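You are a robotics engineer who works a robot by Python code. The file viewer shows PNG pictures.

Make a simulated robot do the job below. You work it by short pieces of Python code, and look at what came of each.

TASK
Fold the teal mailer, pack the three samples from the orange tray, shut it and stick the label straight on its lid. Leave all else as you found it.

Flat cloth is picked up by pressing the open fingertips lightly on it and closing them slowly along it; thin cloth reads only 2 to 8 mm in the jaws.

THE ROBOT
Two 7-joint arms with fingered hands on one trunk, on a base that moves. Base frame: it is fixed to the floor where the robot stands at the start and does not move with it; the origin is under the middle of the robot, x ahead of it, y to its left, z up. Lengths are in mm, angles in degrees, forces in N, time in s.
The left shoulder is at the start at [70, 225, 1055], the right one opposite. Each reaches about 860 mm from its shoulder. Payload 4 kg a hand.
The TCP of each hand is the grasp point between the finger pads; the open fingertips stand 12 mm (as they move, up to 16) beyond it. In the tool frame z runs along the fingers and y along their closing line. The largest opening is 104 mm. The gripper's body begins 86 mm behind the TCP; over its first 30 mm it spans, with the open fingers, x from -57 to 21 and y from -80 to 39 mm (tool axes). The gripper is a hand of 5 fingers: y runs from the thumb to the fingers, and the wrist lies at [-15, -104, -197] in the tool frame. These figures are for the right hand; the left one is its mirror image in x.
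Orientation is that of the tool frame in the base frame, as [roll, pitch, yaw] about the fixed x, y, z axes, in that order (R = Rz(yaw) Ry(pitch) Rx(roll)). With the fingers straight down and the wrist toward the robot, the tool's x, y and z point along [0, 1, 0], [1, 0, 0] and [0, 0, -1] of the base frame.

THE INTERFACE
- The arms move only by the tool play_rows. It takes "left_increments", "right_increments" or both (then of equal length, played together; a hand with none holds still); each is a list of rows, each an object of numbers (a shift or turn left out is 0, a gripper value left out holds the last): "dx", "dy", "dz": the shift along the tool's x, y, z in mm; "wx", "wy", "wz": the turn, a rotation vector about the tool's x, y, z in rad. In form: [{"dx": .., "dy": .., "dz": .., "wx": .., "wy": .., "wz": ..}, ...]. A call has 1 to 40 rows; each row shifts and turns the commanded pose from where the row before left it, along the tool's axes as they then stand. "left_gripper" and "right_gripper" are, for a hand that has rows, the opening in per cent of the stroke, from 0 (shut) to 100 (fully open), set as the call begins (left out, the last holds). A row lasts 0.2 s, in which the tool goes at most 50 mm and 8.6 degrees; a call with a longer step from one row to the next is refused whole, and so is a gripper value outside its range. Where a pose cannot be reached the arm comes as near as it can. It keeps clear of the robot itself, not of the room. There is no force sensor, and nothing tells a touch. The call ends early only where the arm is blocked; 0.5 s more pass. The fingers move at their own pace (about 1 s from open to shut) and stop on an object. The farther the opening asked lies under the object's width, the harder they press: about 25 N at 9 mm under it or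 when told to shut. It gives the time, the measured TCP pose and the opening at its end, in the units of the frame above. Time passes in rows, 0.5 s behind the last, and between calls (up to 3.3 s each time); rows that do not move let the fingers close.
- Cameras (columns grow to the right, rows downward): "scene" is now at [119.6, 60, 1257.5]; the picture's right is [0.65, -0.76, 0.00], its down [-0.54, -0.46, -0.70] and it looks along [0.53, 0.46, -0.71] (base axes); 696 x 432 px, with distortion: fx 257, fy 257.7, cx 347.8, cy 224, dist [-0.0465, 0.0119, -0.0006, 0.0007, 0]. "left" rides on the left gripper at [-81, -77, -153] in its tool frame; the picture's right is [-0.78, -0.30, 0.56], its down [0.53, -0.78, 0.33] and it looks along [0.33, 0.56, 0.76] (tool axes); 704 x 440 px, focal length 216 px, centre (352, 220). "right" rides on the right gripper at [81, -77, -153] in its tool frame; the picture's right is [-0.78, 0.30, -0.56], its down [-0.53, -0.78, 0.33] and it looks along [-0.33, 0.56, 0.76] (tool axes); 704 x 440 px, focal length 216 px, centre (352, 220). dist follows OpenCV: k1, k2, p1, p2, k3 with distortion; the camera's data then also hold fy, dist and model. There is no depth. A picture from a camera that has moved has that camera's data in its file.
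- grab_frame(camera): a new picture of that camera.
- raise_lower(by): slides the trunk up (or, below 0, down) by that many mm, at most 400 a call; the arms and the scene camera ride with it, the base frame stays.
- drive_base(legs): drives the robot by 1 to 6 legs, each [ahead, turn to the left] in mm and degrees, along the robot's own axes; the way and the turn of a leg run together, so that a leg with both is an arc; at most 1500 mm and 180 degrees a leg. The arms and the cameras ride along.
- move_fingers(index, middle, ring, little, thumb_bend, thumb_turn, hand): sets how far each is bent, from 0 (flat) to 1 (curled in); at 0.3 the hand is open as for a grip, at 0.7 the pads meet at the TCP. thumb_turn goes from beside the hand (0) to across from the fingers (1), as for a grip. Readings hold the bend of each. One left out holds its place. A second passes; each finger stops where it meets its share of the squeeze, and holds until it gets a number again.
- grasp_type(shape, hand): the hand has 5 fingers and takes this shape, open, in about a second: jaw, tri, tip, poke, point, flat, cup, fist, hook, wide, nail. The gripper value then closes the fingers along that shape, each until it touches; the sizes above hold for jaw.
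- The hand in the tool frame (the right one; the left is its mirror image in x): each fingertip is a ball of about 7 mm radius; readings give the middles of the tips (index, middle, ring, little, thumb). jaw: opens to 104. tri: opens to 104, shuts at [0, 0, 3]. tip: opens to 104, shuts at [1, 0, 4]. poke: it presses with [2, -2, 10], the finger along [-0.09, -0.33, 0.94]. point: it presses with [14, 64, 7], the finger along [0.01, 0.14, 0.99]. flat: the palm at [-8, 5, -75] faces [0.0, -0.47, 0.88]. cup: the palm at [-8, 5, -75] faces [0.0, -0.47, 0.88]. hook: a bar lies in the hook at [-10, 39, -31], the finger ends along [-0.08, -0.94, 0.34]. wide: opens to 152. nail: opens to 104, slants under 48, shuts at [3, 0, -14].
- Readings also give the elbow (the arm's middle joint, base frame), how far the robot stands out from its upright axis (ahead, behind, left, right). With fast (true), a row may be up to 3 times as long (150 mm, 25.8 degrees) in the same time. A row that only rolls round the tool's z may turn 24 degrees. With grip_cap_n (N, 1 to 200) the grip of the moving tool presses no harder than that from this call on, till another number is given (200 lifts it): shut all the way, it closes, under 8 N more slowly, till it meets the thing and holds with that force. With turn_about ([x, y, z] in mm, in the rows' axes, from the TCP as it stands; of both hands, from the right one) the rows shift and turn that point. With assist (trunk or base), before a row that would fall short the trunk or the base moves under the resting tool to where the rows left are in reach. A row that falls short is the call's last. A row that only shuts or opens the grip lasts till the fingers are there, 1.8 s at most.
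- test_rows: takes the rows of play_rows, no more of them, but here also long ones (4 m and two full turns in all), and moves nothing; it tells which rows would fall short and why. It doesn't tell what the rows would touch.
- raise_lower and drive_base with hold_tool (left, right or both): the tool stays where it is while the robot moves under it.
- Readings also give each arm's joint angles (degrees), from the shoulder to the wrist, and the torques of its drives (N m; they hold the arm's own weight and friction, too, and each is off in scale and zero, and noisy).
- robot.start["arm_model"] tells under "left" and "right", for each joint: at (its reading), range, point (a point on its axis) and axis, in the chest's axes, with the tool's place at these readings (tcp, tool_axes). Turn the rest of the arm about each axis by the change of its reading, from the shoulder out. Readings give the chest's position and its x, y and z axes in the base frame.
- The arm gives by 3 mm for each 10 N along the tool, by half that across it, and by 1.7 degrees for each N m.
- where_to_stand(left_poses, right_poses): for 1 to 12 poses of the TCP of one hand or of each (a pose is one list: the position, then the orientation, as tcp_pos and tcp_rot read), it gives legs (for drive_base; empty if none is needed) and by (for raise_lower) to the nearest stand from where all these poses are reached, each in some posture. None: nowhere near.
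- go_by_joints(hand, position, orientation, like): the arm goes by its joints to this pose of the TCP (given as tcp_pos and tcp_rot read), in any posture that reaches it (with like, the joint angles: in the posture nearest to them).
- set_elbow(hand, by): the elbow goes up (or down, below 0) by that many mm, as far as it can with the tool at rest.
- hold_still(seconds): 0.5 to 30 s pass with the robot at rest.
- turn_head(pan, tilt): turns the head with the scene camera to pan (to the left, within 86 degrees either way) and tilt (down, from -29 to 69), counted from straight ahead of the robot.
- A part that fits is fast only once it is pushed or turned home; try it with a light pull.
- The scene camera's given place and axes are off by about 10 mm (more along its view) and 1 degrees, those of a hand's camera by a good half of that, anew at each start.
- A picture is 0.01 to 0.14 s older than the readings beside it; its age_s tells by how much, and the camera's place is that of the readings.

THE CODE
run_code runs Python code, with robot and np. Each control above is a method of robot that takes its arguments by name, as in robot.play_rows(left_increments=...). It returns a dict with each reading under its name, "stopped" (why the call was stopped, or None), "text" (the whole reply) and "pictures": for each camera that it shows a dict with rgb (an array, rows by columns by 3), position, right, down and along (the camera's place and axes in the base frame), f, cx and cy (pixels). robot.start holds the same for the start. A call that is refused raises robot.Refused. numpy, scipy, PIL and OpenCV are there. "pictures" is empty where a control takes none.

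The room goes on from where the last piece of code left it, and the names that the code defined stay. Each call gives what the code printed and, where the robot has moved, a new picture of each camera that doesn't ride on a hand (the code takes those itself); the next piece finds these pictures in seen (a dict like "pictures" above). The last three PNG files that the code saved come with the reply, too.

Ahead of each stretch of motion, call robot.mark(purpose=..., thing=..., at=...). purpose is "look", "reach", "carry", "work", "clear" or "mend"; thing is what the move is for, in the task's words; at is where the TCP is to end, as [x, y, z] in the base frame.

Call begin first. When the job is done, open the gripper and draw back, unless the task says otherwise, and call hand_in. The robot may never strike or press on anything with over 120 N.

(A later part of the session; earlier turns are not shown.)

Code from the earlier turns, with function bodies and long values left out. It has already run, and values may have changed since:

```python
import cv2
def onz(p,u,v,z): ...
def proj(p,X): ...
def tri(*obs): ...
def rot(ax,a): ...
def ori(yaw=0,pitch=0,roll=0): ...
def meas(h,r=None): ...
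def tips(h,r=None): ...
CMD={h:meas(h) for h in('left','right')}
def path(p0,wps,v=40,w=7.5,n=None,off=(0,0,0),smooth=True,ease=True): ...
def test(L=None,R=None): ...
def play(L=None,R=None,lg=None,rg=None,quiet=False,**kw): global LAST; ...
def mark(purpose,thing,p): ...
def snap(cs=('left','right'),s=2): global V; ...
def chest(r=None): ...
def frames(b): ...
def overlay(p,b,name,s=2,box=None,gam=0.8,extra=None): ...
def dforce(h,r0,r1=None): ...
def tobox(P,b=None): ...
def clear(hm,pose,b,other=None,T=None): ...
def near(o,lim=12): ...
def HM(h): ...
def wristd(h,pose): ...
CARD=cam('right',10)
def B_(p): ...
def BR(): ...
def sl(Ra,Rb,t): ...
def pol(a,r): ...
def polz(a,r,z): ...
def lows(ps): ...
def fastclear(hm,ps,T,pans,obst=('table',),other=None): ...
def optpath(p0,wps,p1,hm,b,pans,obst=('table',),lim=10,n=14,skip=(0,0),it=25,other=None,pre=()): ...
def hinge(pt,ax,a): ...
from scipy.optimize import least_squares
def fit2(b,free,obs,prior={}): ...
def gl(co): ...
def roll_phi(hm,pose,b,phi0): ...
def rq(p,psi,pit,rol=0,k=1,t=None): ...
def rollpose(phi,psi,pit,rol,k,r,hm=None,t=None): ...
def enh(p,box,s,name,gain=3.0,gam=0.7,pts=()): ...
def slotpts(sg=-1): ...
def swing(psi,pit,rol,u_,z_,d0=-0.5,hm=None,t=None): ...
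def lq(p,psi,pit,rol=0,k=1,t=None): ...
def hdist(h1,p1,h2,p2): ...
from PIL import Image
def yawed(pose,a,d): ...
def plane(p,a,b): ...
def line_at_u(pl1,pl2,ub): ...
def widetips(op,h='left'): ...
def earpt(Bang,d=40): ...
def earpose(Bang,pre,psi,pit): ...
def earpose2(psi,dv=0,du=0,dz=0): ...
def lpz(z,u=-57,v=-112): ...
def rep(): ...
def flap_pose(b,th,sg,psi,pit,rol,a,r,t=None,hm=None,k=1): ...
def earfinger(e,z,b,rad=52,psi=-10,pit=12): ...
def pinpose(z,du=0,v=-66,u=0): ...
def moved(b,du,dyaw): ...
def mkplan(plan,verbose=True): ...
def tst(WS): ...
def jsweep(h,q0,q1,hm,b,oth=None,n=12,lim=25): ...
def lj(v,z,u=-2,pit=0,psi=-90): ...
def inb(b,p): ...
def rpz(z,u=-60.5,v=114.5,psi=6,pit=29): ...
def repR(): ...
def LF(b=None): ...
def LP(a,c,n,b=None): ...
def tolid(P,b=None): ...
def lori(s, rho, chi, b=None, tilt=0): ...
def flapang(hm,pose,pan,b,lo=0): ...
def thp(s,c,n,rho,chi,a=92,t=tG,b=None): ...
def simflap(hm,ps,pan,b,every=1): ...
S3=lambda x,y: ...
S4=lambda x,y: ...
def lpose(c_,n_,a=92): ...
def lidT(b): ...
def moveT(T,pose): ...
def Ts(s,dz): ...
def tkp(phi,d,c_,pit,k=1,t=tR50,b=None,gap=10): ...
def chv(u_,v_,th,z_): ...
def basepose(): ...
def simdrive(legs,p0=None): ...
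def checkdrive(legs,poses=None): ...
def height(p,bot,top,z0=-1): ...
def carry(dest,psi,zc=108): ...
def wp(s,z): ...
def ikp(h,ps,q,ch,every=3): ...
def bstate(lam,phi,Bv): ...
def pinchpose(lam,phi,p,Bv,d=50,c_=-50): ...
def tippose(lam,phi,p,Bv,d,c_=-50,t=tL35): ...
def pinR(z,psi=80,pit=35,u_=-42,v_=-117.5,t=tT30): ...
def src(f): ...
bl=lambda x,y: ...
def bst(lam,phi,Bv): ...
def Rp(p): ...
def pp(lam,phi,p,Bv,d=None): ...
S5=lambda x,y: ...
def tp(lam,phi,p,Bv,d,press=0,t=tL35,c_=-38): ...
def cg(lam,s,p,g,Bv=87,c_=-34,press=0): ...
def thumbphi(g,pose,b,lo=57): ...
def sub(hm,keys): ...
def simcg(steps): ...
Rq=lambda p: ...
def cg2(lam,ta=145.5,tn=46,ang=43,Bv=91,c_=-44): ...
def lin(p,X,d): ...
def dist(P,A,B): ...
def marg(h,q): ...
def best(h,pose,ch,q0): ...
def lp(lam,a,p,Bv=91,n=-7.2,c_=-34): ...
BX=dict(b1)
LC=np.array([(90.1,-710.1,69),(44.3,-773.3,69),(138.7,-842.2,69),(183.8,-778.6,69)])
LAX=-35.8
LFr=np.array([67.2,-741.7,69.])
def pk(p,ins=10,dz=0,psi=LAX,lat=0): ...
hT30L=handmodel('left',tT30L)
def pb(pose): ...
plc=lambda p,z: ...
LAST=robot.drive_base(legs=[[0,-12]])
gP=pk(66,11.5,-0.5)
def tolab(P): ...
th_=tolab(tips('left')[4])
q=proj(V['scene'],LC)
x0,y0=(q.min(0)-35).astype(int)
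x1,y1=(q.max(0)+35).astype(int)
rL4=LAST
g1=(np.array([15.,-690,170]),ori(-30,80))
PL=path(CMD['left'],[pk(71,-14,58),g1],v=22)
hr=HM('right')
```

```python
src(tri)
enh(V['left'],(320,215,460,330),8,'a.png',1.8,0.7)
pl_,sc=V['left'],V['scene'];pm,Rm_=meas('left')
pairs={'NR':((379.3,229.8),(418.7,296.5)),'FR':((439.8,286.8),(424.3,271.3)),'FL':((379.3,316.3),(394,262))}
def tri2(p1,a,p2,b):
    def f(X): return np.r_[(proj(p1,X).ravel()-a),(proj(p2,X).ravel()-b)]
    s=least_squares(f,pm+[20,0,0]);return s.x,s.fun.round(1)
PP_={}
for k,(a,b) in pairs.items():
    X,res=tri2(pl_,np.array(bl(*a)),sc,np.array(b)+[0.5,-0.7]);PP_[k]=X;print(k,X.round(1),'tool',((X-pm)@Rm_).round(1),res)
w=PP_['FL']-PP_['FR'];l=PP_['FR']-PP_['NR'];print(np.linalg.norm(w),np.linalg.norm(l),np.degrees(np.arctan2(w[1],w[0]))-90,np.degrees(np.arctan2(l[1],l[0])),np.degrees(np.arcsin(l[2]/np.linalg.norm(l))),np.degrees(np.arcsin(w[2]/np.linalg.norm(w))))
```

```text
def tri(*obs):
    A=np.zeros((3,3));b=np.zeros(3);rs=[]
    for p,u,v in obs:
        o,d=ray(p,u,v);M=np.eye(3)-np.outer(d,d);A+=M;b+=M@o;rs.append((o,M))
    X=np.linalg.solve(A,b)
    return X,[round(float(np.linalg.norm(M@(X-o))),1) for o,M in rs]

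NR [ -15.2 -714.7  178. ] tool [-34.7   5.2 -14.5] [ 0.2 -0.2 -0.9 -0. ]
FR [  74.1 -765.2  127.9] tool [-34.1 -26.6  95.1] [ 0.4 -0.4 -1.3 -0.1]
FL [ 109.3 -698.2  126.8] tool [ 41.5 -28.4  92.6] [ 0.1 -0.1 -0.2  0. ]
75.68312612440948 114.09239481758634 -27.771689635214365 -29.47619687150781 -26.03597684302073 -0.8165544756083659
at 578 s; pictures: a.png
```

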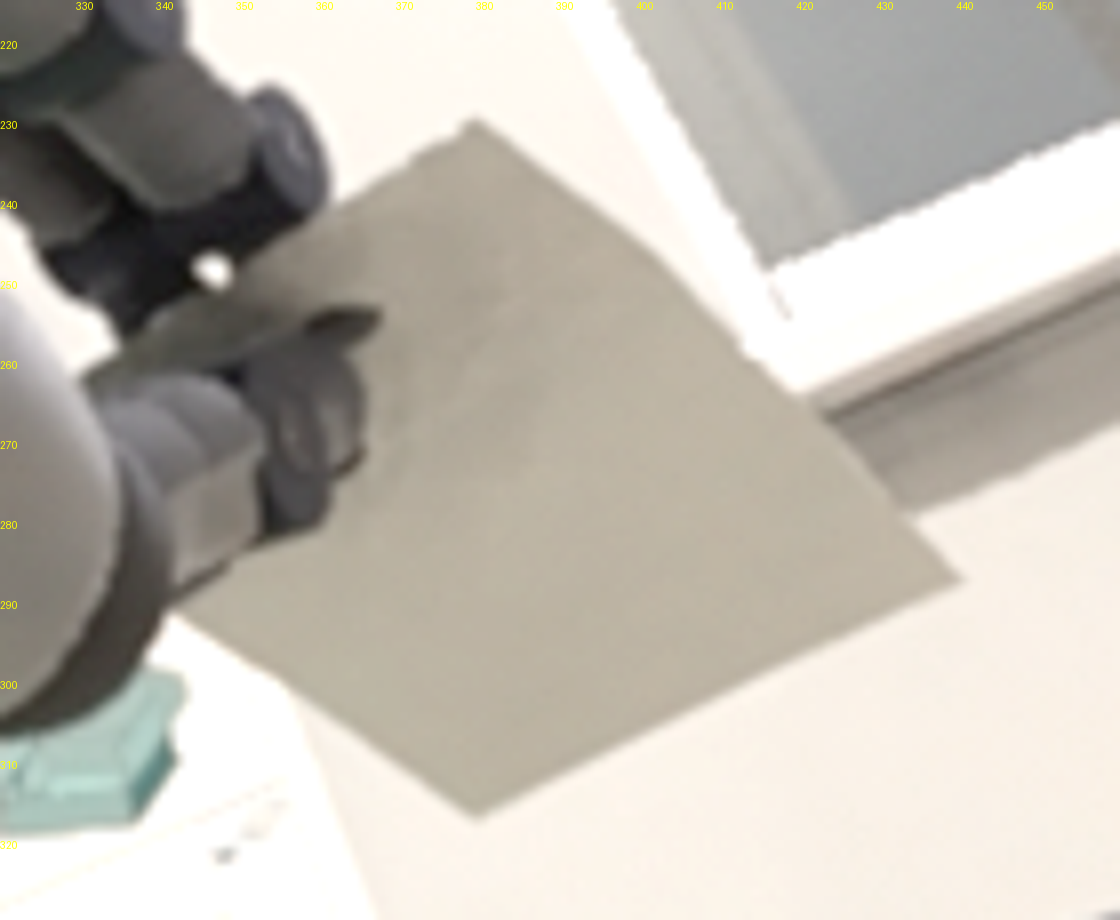

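```python
print({k:(type(v),getattr(v,'shape',None)) for k,v in CARD.items()})
# rectify the card from the sharpest saved view
p=CARD if 'rgb' in CARD else None
if p is not None:
    Image.fromarray(cv2.resize(p['rgb'],None,fx=2,fy=2,interpolation=cv2.INTER_CUBIC)).save('card.png')
```

```text
{'position': (<class 'numpy.ndarray'>, (3,)), 'right': (<class 'numpy.ndarray'>, (3,)), 'down': (<class 'numpy.ndarray'>, (3,)), 'along': (<class 'numpy.ndarray'>, (3,)), 'f': (<class 'float'>, None), 'cx': (<class 'float'>, None), 'cy': (<class 'float'>, None), 'age_s': (<class 'float'>, None), 'rgb': (<class 'numpy.ndarray'>, (440, 704, 3))}
at 578 s; pictures: card.png
```

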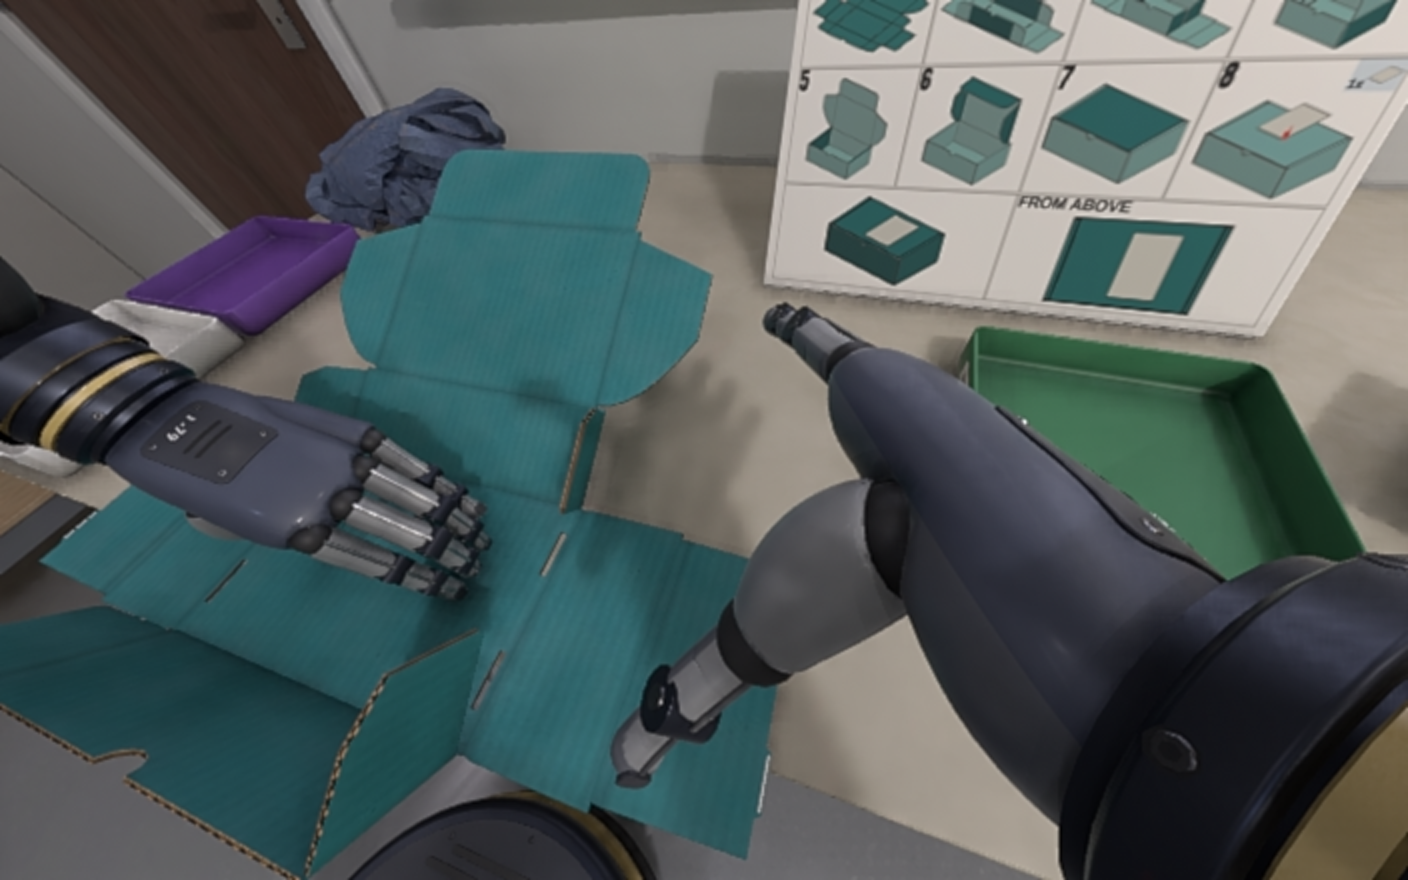

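```python
Hm=cv2.getPerspectiveTransform(np.float32([(1075,218),(1233,227),(1190,313),(1043,300)]),np.float32([(77,121.5),(77,-121.5),(-78,-121.5),(-78,121.5)]))
lc=cv2.perspectiveTransform(np.float32([[(1135,233),(1183,236),(1151,301),(1107,296)]]),Hm)[0];print('card label',lc.round(),lc.mean(0).round(1))
VT=float(lc.mean(0)[1])
hov=(B_((-31,VT-3.5,136)),BR()@ori(-1,80))
PL=path(CMD['left'],[(np.array([-5,-590,172.]),ori(-18,80)),(np.array([-5,-440,165.]),ori(-1,80)),(hov[0]+[0,-30,10],sl(ori(-1,80),hov[1],.8)),hov],v=40)
hr=HM('right');hl_=HM('left')
for g in PL: print(g[0].round(),round(wristd('left',g)),near(clear(hl_,g,BX,(hr,meas('right'))),40))
q=ikp('left',PL,LAST['left_joint angles'],chest(),3);test(L=PL)
```

```text
card label [[ 57.  18.]
 [ 57. -56.]
 [-62. -53.]
 [-60.  19.]] [ -2.  -17.9]
[   9. -669.  171.] 484 {}
[  -0. -633.  172.] 466 {}
[  -5. -596.  172.] 452 {}
[  -5. -559.  172.] 440 {}
[  -5. -523.  170.] 431 {}
[  -5. -486.  168.] 424 {}
[  -5. -449.  166.] 418 {}
[  -3. -412.  162.] 415 {}
[   4. -376.  157.] 416 {}
[  11. -341.  150.] 420 {}
[  12. -305.  140.] 428 {'F': (36.9, 'thumb1'), 'lid': (38.3, 'thumb1'), 'tuck': (38.3, 'thumb1')}
[  12. -291.  135.] 432 {'F': (31.7, 'thumb1'), 'lid': (32.8, 'thumb1'), 'tuck': (32.8, 'thumb1')}
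   (0, [18, 10, -86, 89, -107, -63, 117], 0.0, [-227, -259, 167])
   (3, [11, 21, -83, 100, -108, -72, 110], 0.0, [-268, -195, 171])
   (6, [5, 31, -77, 106, -109, -80, 110], 0.0, [-304, -142, 188])
   (9, [1, 41, -68, 105, -106, -84, 118], 0.0, [-325, -97, 216])
   (11, [-2, 43, -63, 102, -106, -86, 124], 0.0, [-338, -84, 227])
12 rows: every row is in reach
left fingertips at the last pose, as now bent (base frame): [[682.0, 94.0, 928.0], [673.0, 109.0, 928.0], [604.0, 92.0, 929.0], [595.0, 101.0, 929.0], [675.0, 99.0, 917.0]]
at 578 s; pictures: scene
```

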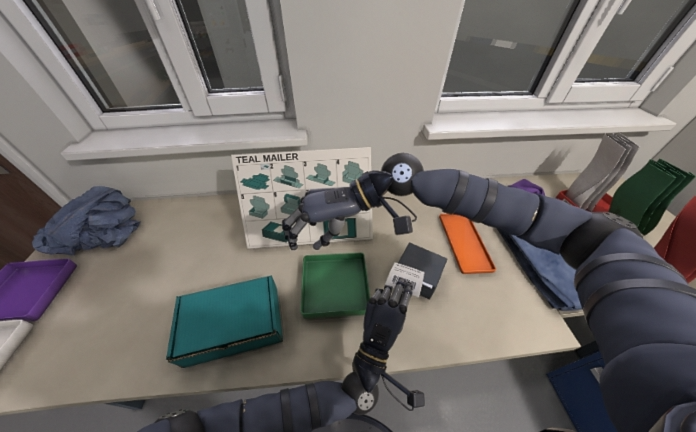

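```python
VT=-20.
hov=(B_((-32,VT-3.5,136)),BR()@ori(-1,80))
PL=path(CMD['left'],[(np.array([-5,-590,172.]),ori(-18,80)),(np.array([-5,-440,165.]),ori(-1,80)),(hov[0]+[0,-30,10],sl(ori(-1,80),hov[1],.8)),hov],v=38)
mark('carry','label',B_((-38,VT,101)))
play(L=PL,quiet=True)
print(LAST['left_opening'],LAST['left_fingertips'],(meas('left')[0]-CMD['left'][0]).round(1))
snap([]);VH=dict(V)
overlay(V['left'],BX,'l.png',2)
enh(V['scene'],(155,255,305,385),8,'s.png',1.2,0.6)
enh(V['right'],(190,170,350,330),7,'r.png',1.1,0.6)
```

```text
0.0 [[-8.8, 3.9, 4.6], [7.8, 4.9, 3.0], [24.3, -2.6, -64.6], [36.4, -5.0, -69.1], [0.0, -4.7, 1.5]] [-1.3 -0.1  0.6]
at 581 s; pictures: scene, l.png, s.png, r.png
```

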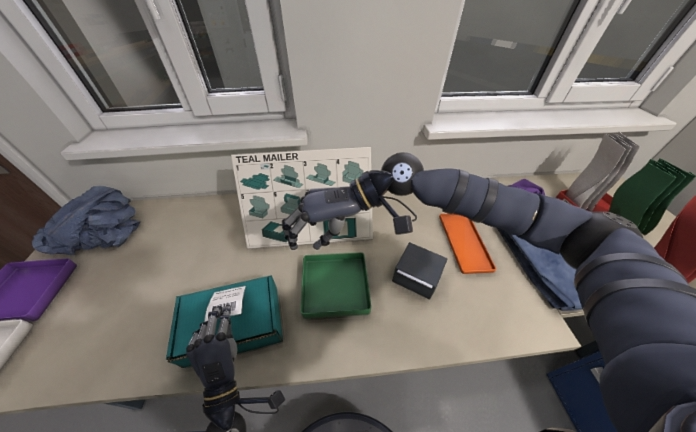

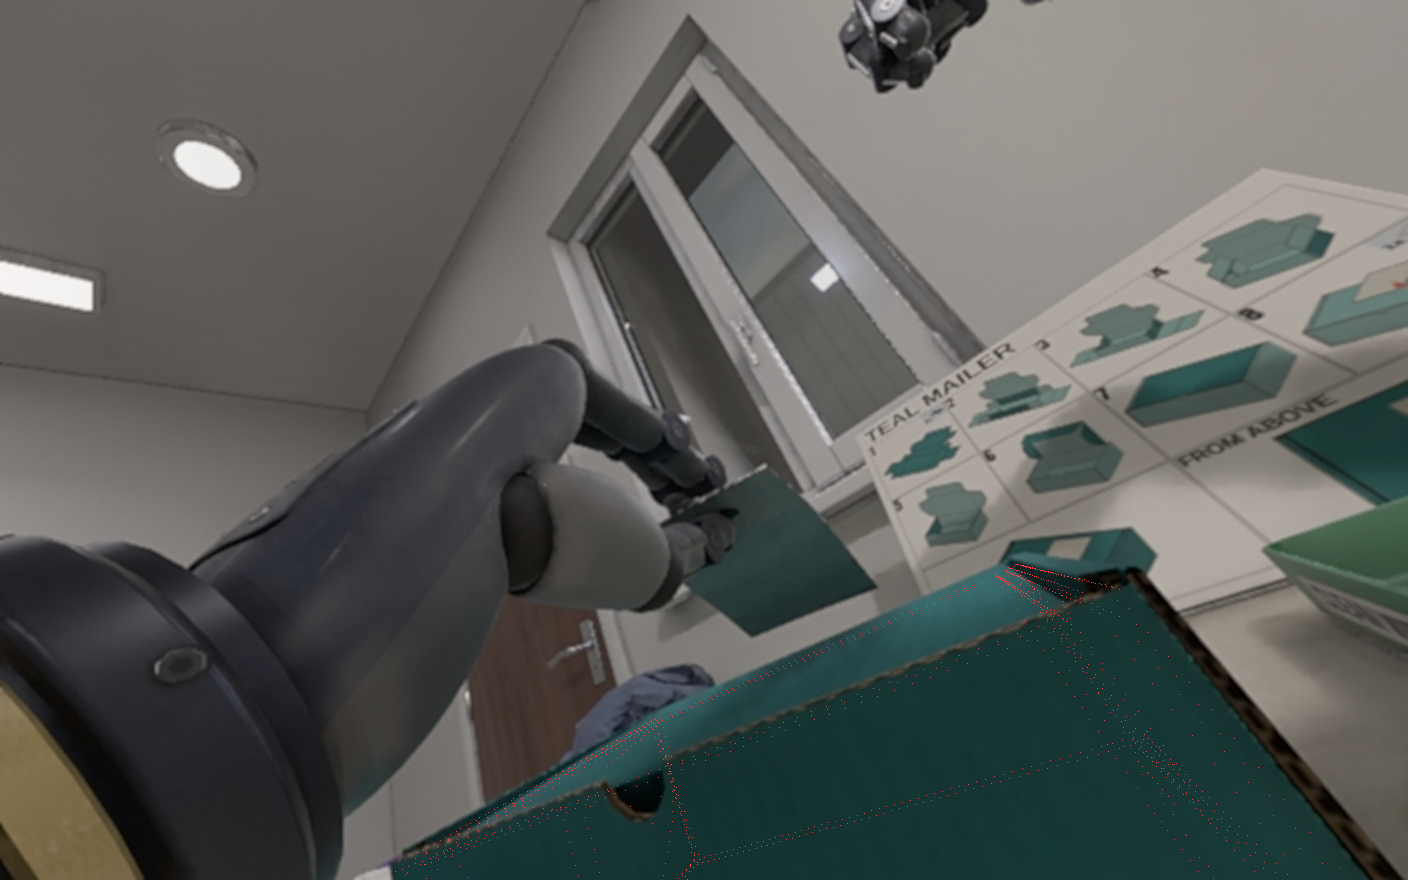

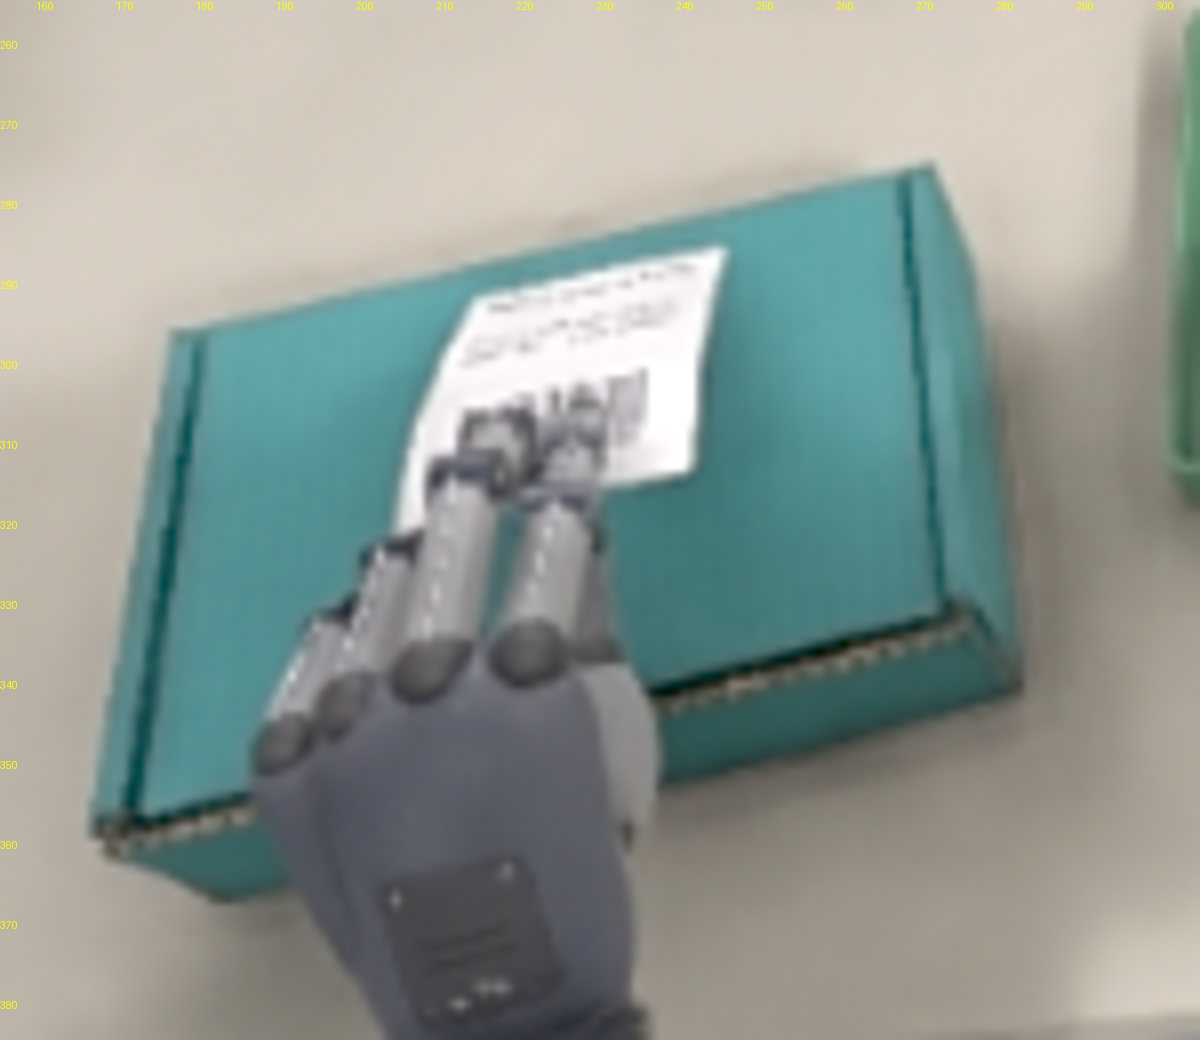

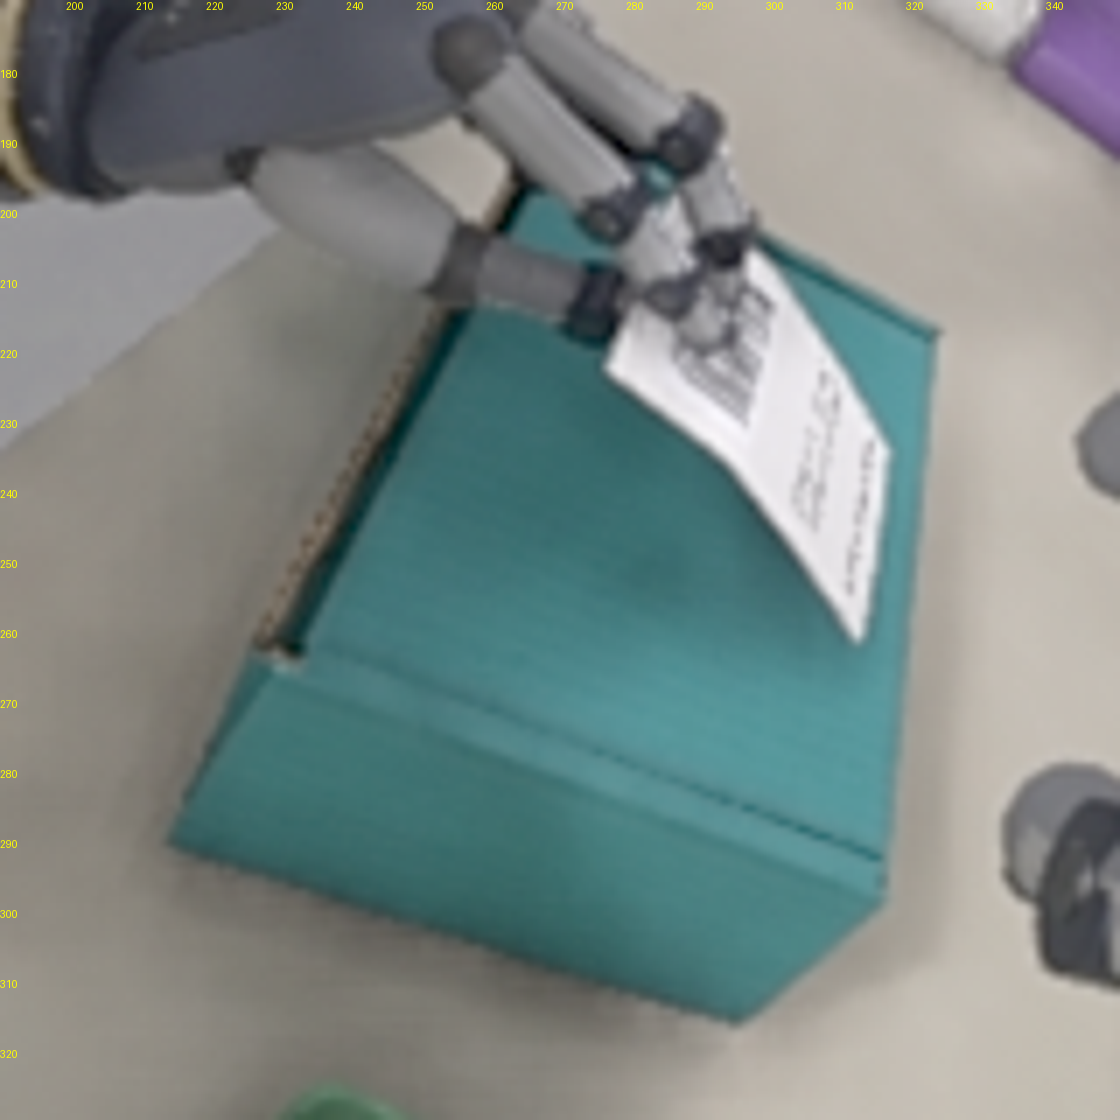

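```python
pr,pl_,sc=VH['right'],VH['left'],VH['scene']
def triN(obs):
    def f(X): return np.concatenate([proj(p,X).ravel()-np.array(a) for p,a in obs])
    s=least_squares(f,B_((0,0,80)));return s.x,np.abs(s.fun).max().round(1)
so=lambda x,y:(x+.5,y-.5)
Lb={'NR':((275.5,222.3),(241.2,313),(383.3,231.3)),'FR':((312.3,261.3),(245.3,285),(437.8,293.3)),'FL':((316.5,233.5),(213.3,291.5),(375.8,317.8))}
for use in((0,1),(0,1,2)):
    Q={}
    for k,v in Lb.items():
        o_=[(pr,v[0]),(sc,so(*v[1])),(pl_,bl(*v[2]))];X,e=triN([o_[i] for i in use]);Q[k]=tobox(X);print(k,Q[k].round(1),e,end=' | ')
    w=Q['FL']-Q['FR'];l=Q['FR']-Q['NR'];print('\n w',np.linalg.norm(w).round(1),'yaw by far edge',(np.degrees(np.arctan2(w[1],w[0]))-90).round(1),'by side',np.degrees(np.arctan2(l[1],l[0])).round(1),'roll',np.degrees(np.arcsin(w[2]/np.linalg.norm(w))).round(1))
print('kink',tobox(triN([(pr,(293.5,236)),(sc,so(241.8,300.5))])[0]).round(1))
Bx={'RR':((316,298),(271.2,274.8)),'RL':((324,216.5),(175.8,295.8)),'bFR':((213.3,290.3),(282.2,340.5)),'lRR':((315.5,292),(266.8,276.2)),'lFR':((233.3,261.5),(271.5,330.5))}
Q2={}
for k,v in Bx.items(): X,e=triN([(pr,v[0]),(sc,so(*v[1]))]);Q2[k]=tobox(X);print(k,Q2[k].round(1),e)
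w=Q2['RL']-Q2['RR'];l=Q2['lRR']-Q2['lFR'];print('box yaw',(np.degrees(np.arctan2(w[1],w[0]))-90).round(1),np.degrees(np.arctan2(l[1],l[0])).round(1))
print('scene lid',[tobox(onz(sc,*so(*q),75.)).round(1) for q in[(266.8,276.2),(180.3,296.2),(172.2,356.3),(271.5,330.5)]])
```

```text
NR [-50.2 -61.5 140.1] 0.5 | FR [ 50.9 -58.9  90.4] 0.2 | FL [50.4 18.4 95.5] 0.2 | 
 w 77.5 yaw by far edge 0.4 by side 1.5 roll 3.8
NR [-50.2 -61.9 140.2] 0.5 | FR [ 51.5 -56.2  89.5] 0.9 | FL [51.6 18.9 93.4] 0.7 | 
 w 75.2 yaw by far edge -0.1 by side 3.2 roll 2.9
kink [-11.5 -59.3 127.9]
RR [  73.5 -123.9   76.9] 0.1
RL [ 74.8 118.6  79.1] 0.0
bFR [ -78.4 -121.2   -2. ] 0.2
lRR [  71.8 -112.2   76.7] 0.1
lFR [ -76.3 -109.8   71.2] 0.2
box yaw -0.3 -0.9
scene lid [array([  72.6, -112. ,   76. ]), array([ 72.5, 108.7,  76. ]), array([-76.9, 107.8,  76. ]), array([ -77.7, -110.2,   76. ])]
at 581 s; pictures: none, as the robot has not moved
```

```python
Rl=lambda p:BR()@rot('z',-0.6)@rot('x',-3.2)@ori(-1,p)
vv=VT-3.3
gT=(B_((-27.5,vv,120)),Rl(80))
gE=(B_((-36.5,vv,100)),Rl(69))
hl_=HM('left')
PL=path(CMD['left'],[(B_((-28,vv,128)),Rl(80)),gT,(B_((-31,vv,110)),Rl(76)),gE],v=7,w=3)
for g in PL: print(tobox(g[0]).round(1),near(clear(hl_,g,BX),20))
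test(L=PL)
```

```text
[-29.6 -23.4 133.1] {}
[-27.9 -23.3 127. ] {}
[-27.5 -23.3 120.7] {'F': (16.3, 'thumb1'), 'lid': (17.2, 'thumb1'), 'tuck': (17.2, 'thumb1')}
[-28.7 -23.3 114.6] {'F': (12.0, 'thumb1'), 'lid': (13.3, 'thumb1'), 'tuck': (13.3, 'thumb1')}
[-31.4 -23.3 109.1] {'F': (9.2, 'thumb1'), 'lid': (10.5, 'thumb2'), 'tuck': (10.5, 'thumb2')}
[-33.6 -23.3 104.5] {'F': (7.4, 'thumb2'), 'lid': (8.2, 'thumb2'), 'tuck': (8.2, 'thumb2')}
[-35.7 -23.3 101. ] {'F': (6.5, 'thumb2'), 'lid': (6.8, 'thumb2'), 'tuck': (6.9, 'thumb2')}
[-36.5 -23.3 100. ] {'F': (6.3, 'thumb2'), 'lid': (6.5, 'thumb2'), 'tuck': (6.6, 'thumb2')}
8 rows: every row is in reach
left fingertips at the last pose, as now bent (base frame): [[678.0, 89.0, 889.0], [670.0, 104.0, 890.0], [602.0, 91.0, 905.0], [593.0, 100.0, 905.0], [670.0, 94.0, 881.0]]
at 581 s; pictures: scene
```

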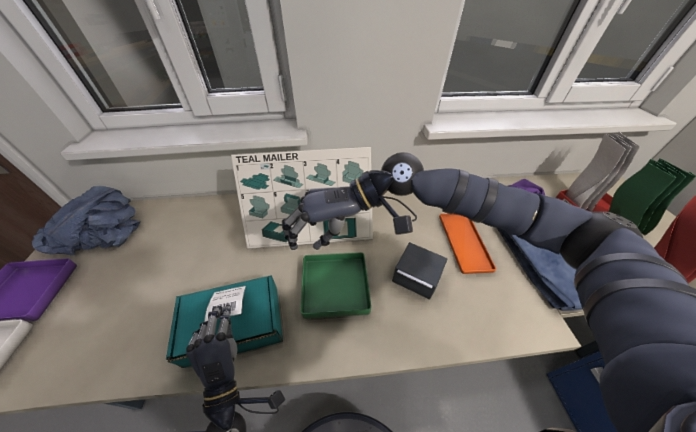

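```python
mark('carry','label',gE[0])
play(L=PL,quiet=True)
print(LAST['left_opening'],LAST['left_fingertips'],(meas('left')[0]-CMD['left'][0]).round(1),tobox(meas('left')[0]).round(1))
snap([]);VH=dict(V)
overlay(V['left'],None,'l.png',2)
enh(V['scene'],(155,255,305,385),8,'s.png',1.2,0.6)
enh(V['right'],(190,170,350,330),7,'r.png',1.1,0.6)
```

```text
0.0 [[-7.7, 3.5, 3.4], [7.8, 4.9, 3.0], [24.3, -2.6, -64.6], [36.4, -5.0, -69.1], [0.0, -4.7, 1.5]] [-0.6  0.3  3.1] [-37.  -22.9 103.1]
at 583 s; pictures: scene, l.png, s.png, r.png
```

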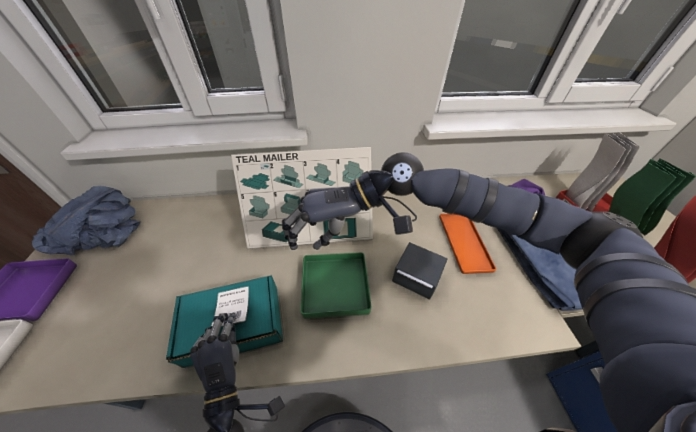

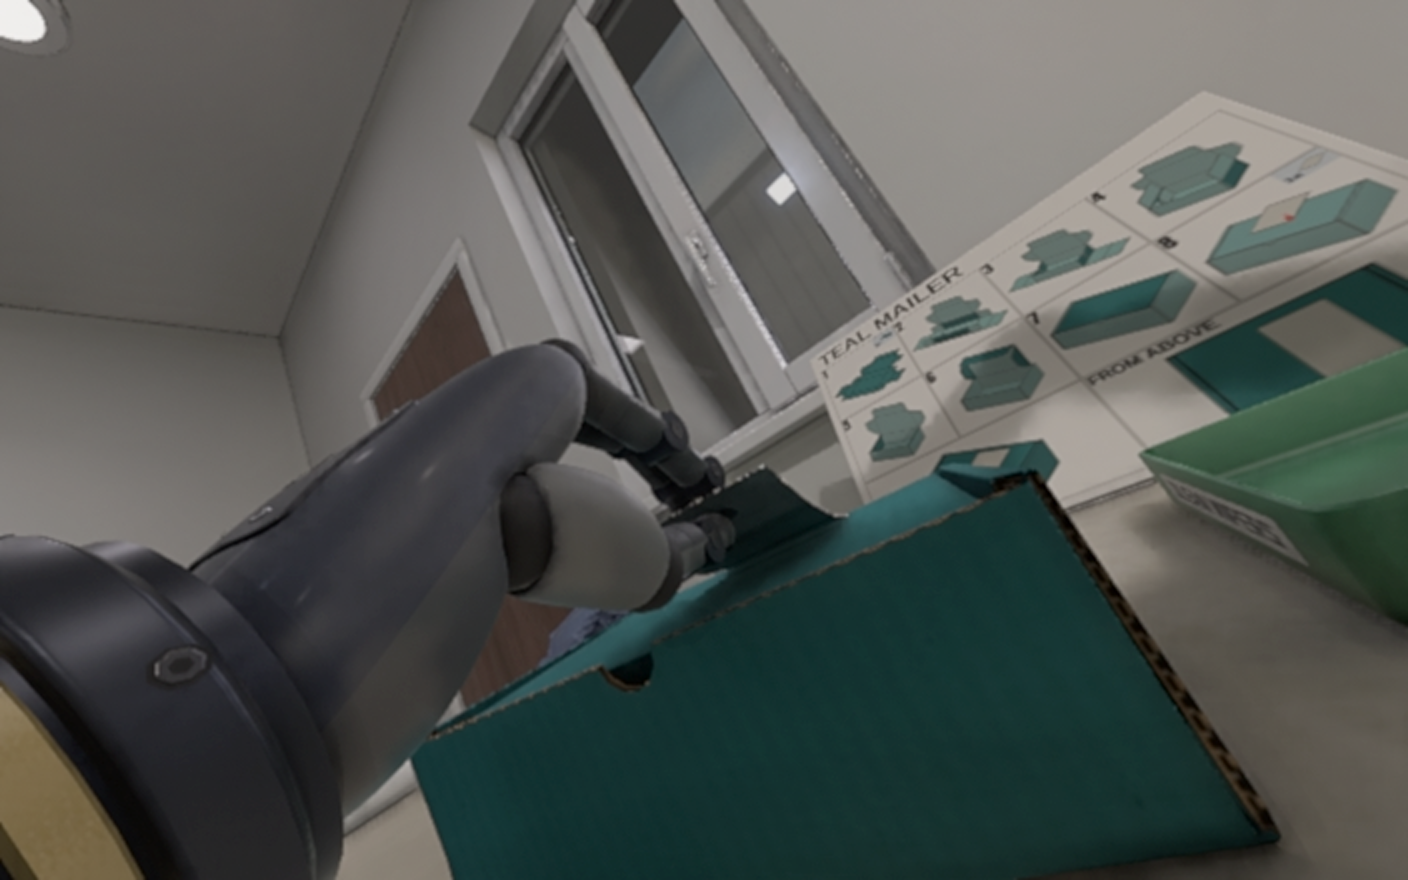

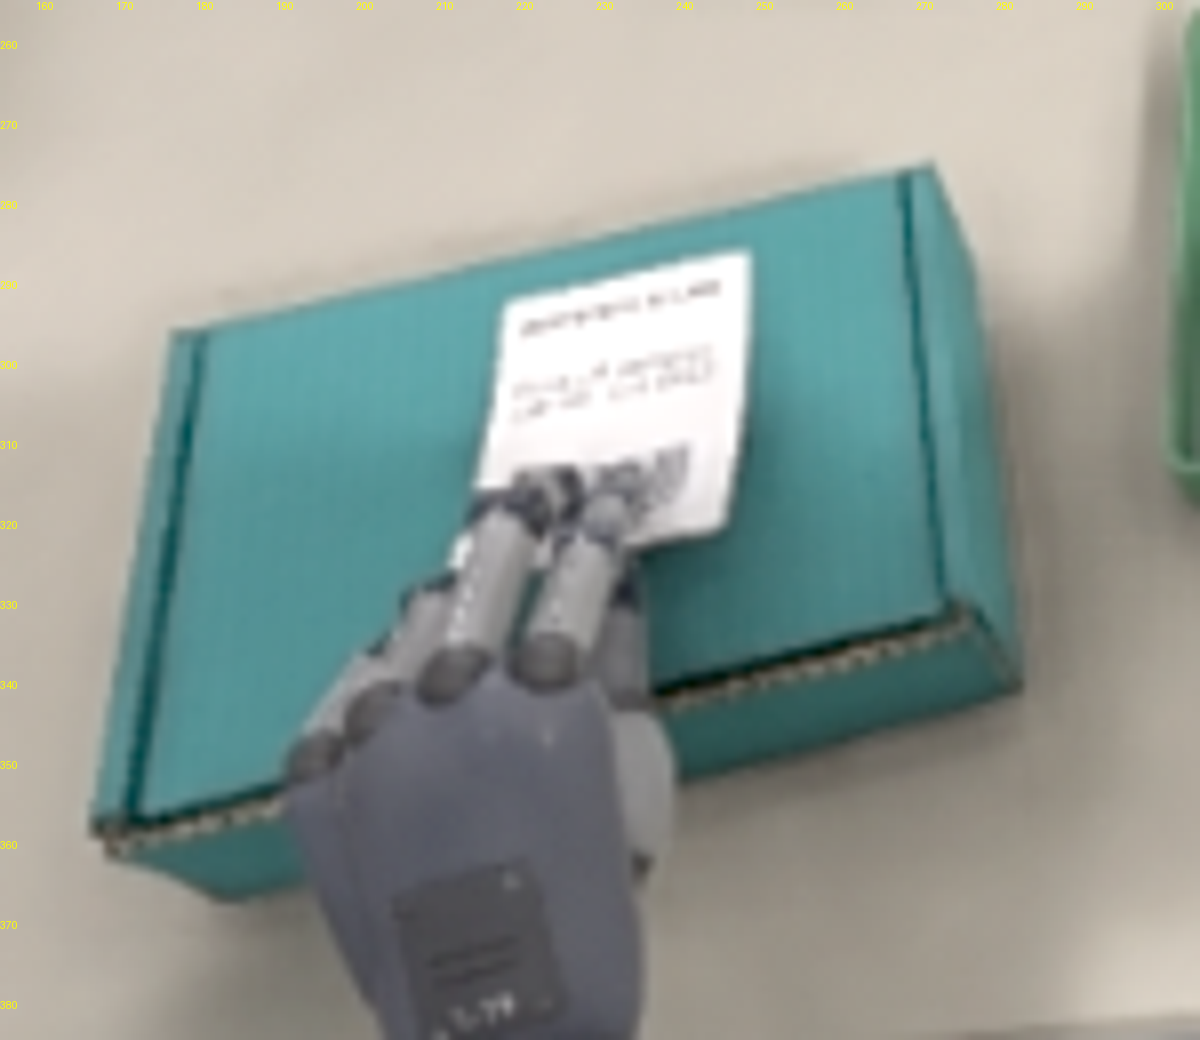

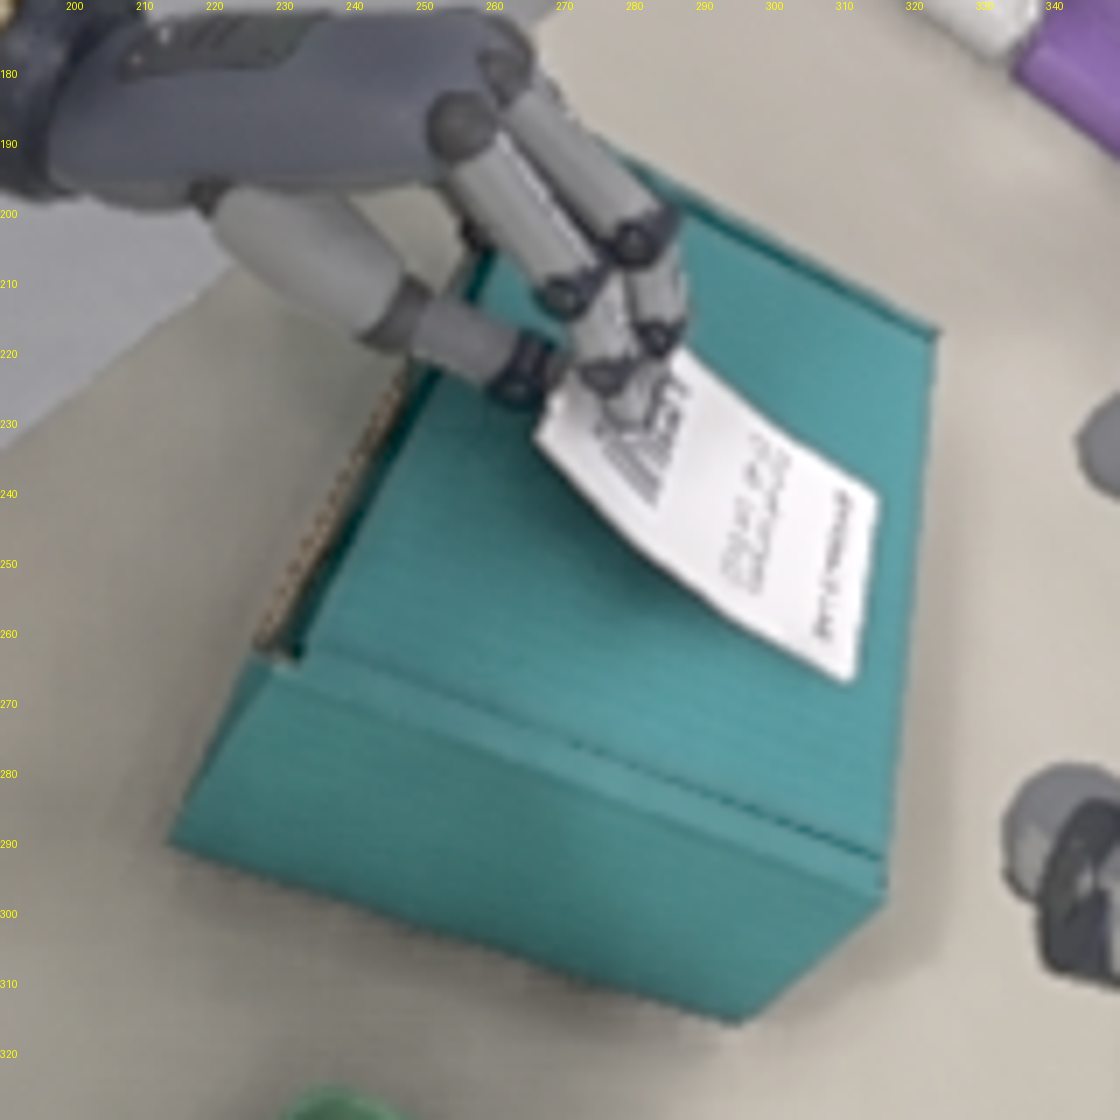

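```python
pr,pl_,sc=VH['right'],VH['left'],VH['scene']
Lb={'NR':((265.3,231.7),(245.2,320.2)),'FR':((311.3,267.3),(248.4,285.3)),'FL':((315.3,240),(217.5,291.8))}
Q={}
for k,v in Lb.items():
    X,e=triN([(pr,v[0]),(sc,so(*v[1]))]);Q[k]=tobox(X);print(k,Q[k].round(1),e,end=' | ')
w=Q['FL']-Q['FR'];l=Q['FR']-Q['NR'];print('\n w',np.linalg.norm(w).round(1),'yaw by far edge',(np.degrees(np.arctan2(w[1],w[0]))-90).round(1),'by side',np.degrees(np.arctan2(l[1],l[0])).round(1))
from scipy.ndimage import map_coordinates
def rect(p,z=76.5,s=3,ur=(-95,95),vr=(-135,135)):
    us=np.arange(ur[1],ur[0],-1/s);vs=np.arange(vr[1],vr[0],-1/s);U_,V_=np.meshgrid(us,vs,indexing='ij')
    T_=frames(BX)['base'];P=np.stack([U_,V_,np.full_like(U_,z)],-1).reshape(-1,3)@T_[:3,:3].T+T_[:3,3]
    q=proj(p,P);im=np.stack([map_coordinates(p['rgb'][...,c].astype(float),[q[:,1],q[:,0]],order=3,mode='nearest') for c in range(3)],-1).reshape(*U_.shape,3)
    return np.clip(im,0,255),us,vs
def edge_u(im,us,vs,u0,vr,ch=0,hw=9):
    out=[]
    for v in np.arange(vr[0],vr[1],2.):
        j=np.abs(vs-v).argmin();m=np.abs(us-u0)<hw;g=np.abs(np.gradient(im[m,j,ch]));g=np.where(g>0.4*g.max(),g,0);out.append((v,(g*us[m]).sum()/g.sum()))
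    a=np.polyfit(*np.array(out).T,1);return round(float(-np.degrees(np.arctan(a[0]))),2),round(float(np.polyval(a,np.mean(vr))),1)
def edge_v(im,us,vs,v0,ur,ch=0,hw=9):
    out=[]
    for u in np.arange(ur[0],ur[1],2.):
        i=np.abs(us-u).argmin();m=np.abs(vs-v0)<hw;g=np.abs(np.gradient(im[i,m,ch]));g=np.where(g>0.4*g.max(),g,0);out.append((u,(g*vs[m]).sum()/g.sum()))
    a=np.polyfit(*np.array(out).T,1);return round(float(np.degrees(np.arctan(a[0]))),2),round(float(np.polyval(a,np.mean(ur))),1)
ims=[]
for name,p in(('right',pr),('scene',sc)):
    im,us,vs=rect(p);ims.append(im)
    print(name,'label far',edge_u(im,us,vs,55,(-52,12)),'lid rear',edge_u(im,us,vs,74,(-100,100)),'label R side',edge_v(im,us,vs,-59,(22,50)),'label L side',edge_v(im,us,vs,17,(22,50)))
Image.fromarray(np.vstack(ims).astype(np.uint8)).save('a.png')
```

```text
NR [-54.9 -61.7 111.9] 0.4 | FR [ 55.8 -63.5  79.1] 0.0 | FL [56.4 13.8 81.2] 0.1 | 
 w 77.3 yaw by far edge -0.5 by side -0.9
right label far (0.67, 55.6) lid rear (-0.25, 74.6) label R side (-5.32, -58.1) label L side (-13.15, 20.6)
scene label far (0.55, 54.5) lid rear (-0.29, 73.5) label R side (0.61, -59.3) label L side (-5.71, 17.0)
at 583 s; pictures: a.png
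```

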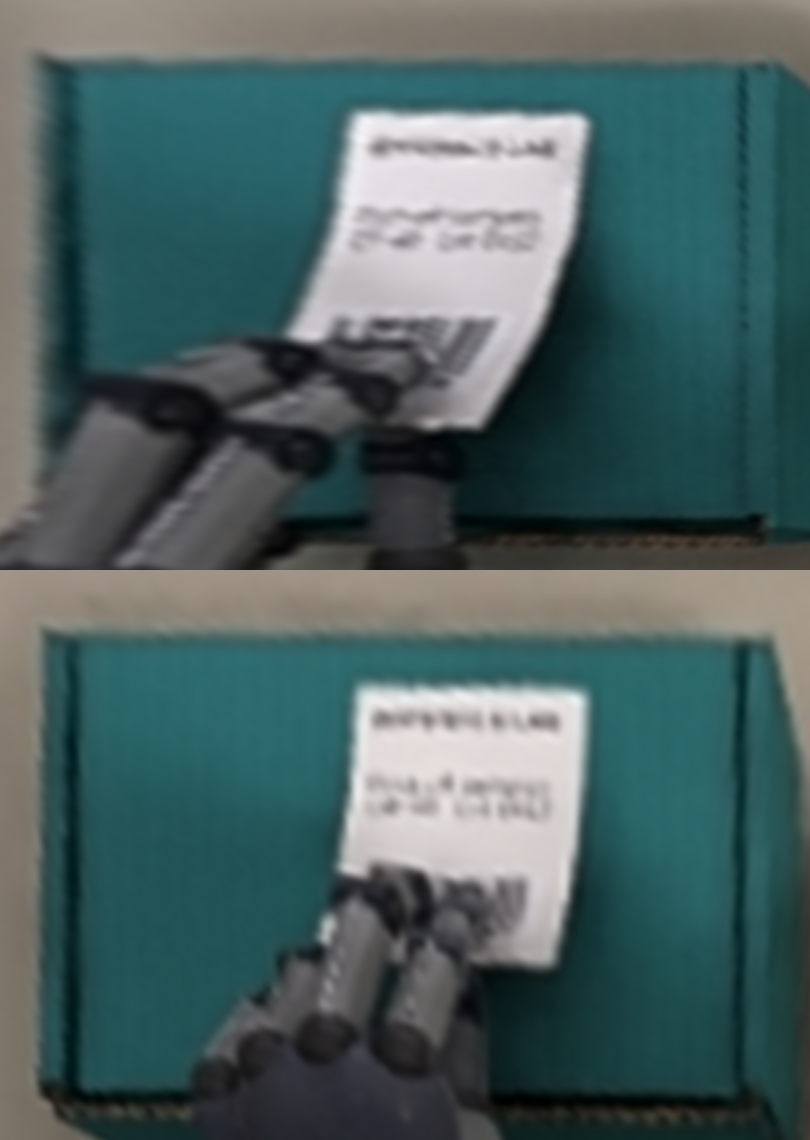

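```python
Rpz=BR()@ori(86,0)
dab=lambda u_,z: (B_((u_,-22.5,z)),Rpz)
hr=HM('right');hlc=(HM('left'),meas('left'))
PR=path(CMD['right'],[(B_((38,-90,190)),sl(CMD['right'][1],Rpz,.75)),dab(39,115),dab(39,95)],v=36)
for g in PR+[dab(39,87)]: print(tobox(g[0]).round(),round(wristd('right',g)),near({k:v for k,v in clear(hr,g,BX,hlc).items() if k in('hand','lid','card')},70))
print([tobox(dab(39,87)[0]+Rpz@np.array(t)).round(1) for t in LAST['right_fingertips']])
q=ikp('right',PR+[dab(39,80),dab(10,80),dab(-20,80),dab(-45,80)],LAST['right_joint angles'],chest(),2)
test(R=PR+[dab(39,80),dab(10,80),dab(-20,80),dab(-45,80)])
```

```text
[  -2. -211.  273.] 436 {}
[  10. -184.  259.] 454 {}
[  20. -157.  242.] 472 {}
[  28. -131.  223.] 492 {}
[  35. -106.  203.] 513 {}
[ 39. -81. 182.] 534 {}
[ 40. -55. 162.] 552 {'hand': (65.9, 'indexT/middle2')}
[ 40. -32. 139.] 570 {'lid': (51.7, 'thumbT'), 'hand': (56.0, 'indexT/middle3')}
[ 39. -23. 108.] 586 {'lid': (20.2, 'indexT'), 'hand': (51.6, 'indexT/middleT')}
[ 39. -23.  95.] 590 {'lid': (7.0, 'indexT'), 'hand': (53.2, 'index3/middleT')}
[ 39. -23.  87.] 592 {'lid': (-1.0, 'indexT'), 'hand': (53.8, 'index2/middleT')}
[array([31.3,  0.8, 82. ]), array([49.6, -0.3, 83.4]), array([ 64.2, -31.5, 142.9]), array([ 74.4, -34.9, 148.9]), array([ 37.6, -46. ,  84. ])]
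   (0, [71, 36, -77, 101, -66, 44, 135], 0.0, [-46, -918, 391])
   (2, [77, 24, -86, 92, -72, 43, 141], 0.0, [-10, -854, 409])
   (4, [80, 11, -93, 81, -75, 43, 145], 0.0, [8, -782, 419])
   (6, [78, -1, -97, 68, -77, 43, 145], 0.0, [6, -711, 409])
   (8, [73, -10, -98, 55, -79, 45, 142], 0.0, [-13, -658, 380])
   (10, [68, -12, -96, 51, -82, 45, 139], 0.0, [-23, -652, 358])
   (12, [68, -6, -99, 70, -95, 41, 157], 0.0, [-15, -686, 355])
   (13, [66, -4, -98, 76, -103, 43, 164], 0.0, [-18, -697, 342])
14 rows: every row is in reach
right fingertips at the last pose, as now bent (base frame): [[645.0, 110.0, 862.0], [661.0, 117.0, 862.0], [688.0, 96.0, 922.0], [699.0, 98.0, 928.0], [672.0, 70.0, 863.0]]
at 583 s; pictures: scene
```

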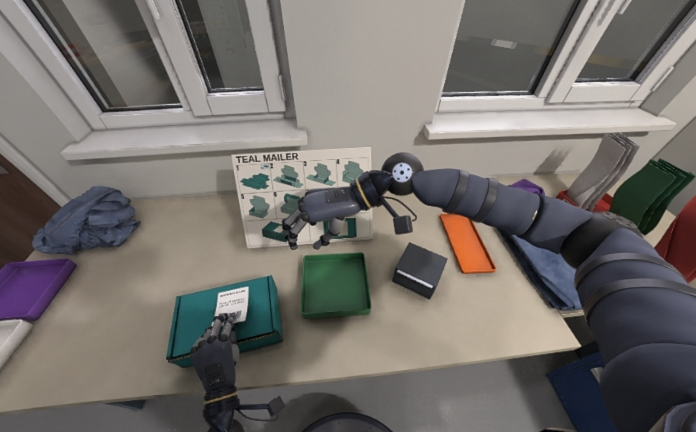

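```python
Rpz=BR()@ori(86,1.5)
PR=path(CMD['right'],[(B_((38,-90,190)),sl(CMD['right'][1],Rpz,.75)),dab(39,115),dab(39,94)],v=36)
mark('reach','label',dab(39,87)[0])
play(R=PR,quiet=True);rR2=LAST
print([tobox(t).round(1) for t in tips('right')[[0,1,4]]])
mark('work','label: press it onto the lid',dab(39,81)[0])
play(R=path(CMD['right'],[dab(39,80)],n=3),quiet=True)
print([tobox(t).round(1) for t in tips('right')[[0,1,4]]],LAST['right_fingertips'],(meas('right')[0]-CMD['right'][0]).round(1));dforce('right',rR2)
snap([])
enh(V['left'],(290,180,540,380),5,'l.png',2.2,0.7)
enh(V['scene'],(155,235,305,385),7,'s.png',1.2,0.6)
overlay(V['right'],None,'r.png',2)
```

```text
[array([31.8,  1.5, 91. ]), array([50.1,  0.4, 92.3]), array([ 38. , -45.3,  91.8])]
[array([32.5,  2.5, 82.1]), array([50.8,  1.4, 83.5]), array([ 38.6, -44.3,  83.1])] [[9.3, 22.7, 5.0], [-9.0, 22.9, 3.6], [-25.8, -7.2, -55.9], [-36.2, -9.9, -61.9], [-0.2, -23.5, 3.0]] [0.8 1.8 6.6]
right dF on hand [-0.4 -3.1 13.2] dtau [-5.09  0.54 -3.99 -1.61 -0.61  0.46 -0.18]
at 587 s; pictures: scene, l.png, s.png, r.png
```

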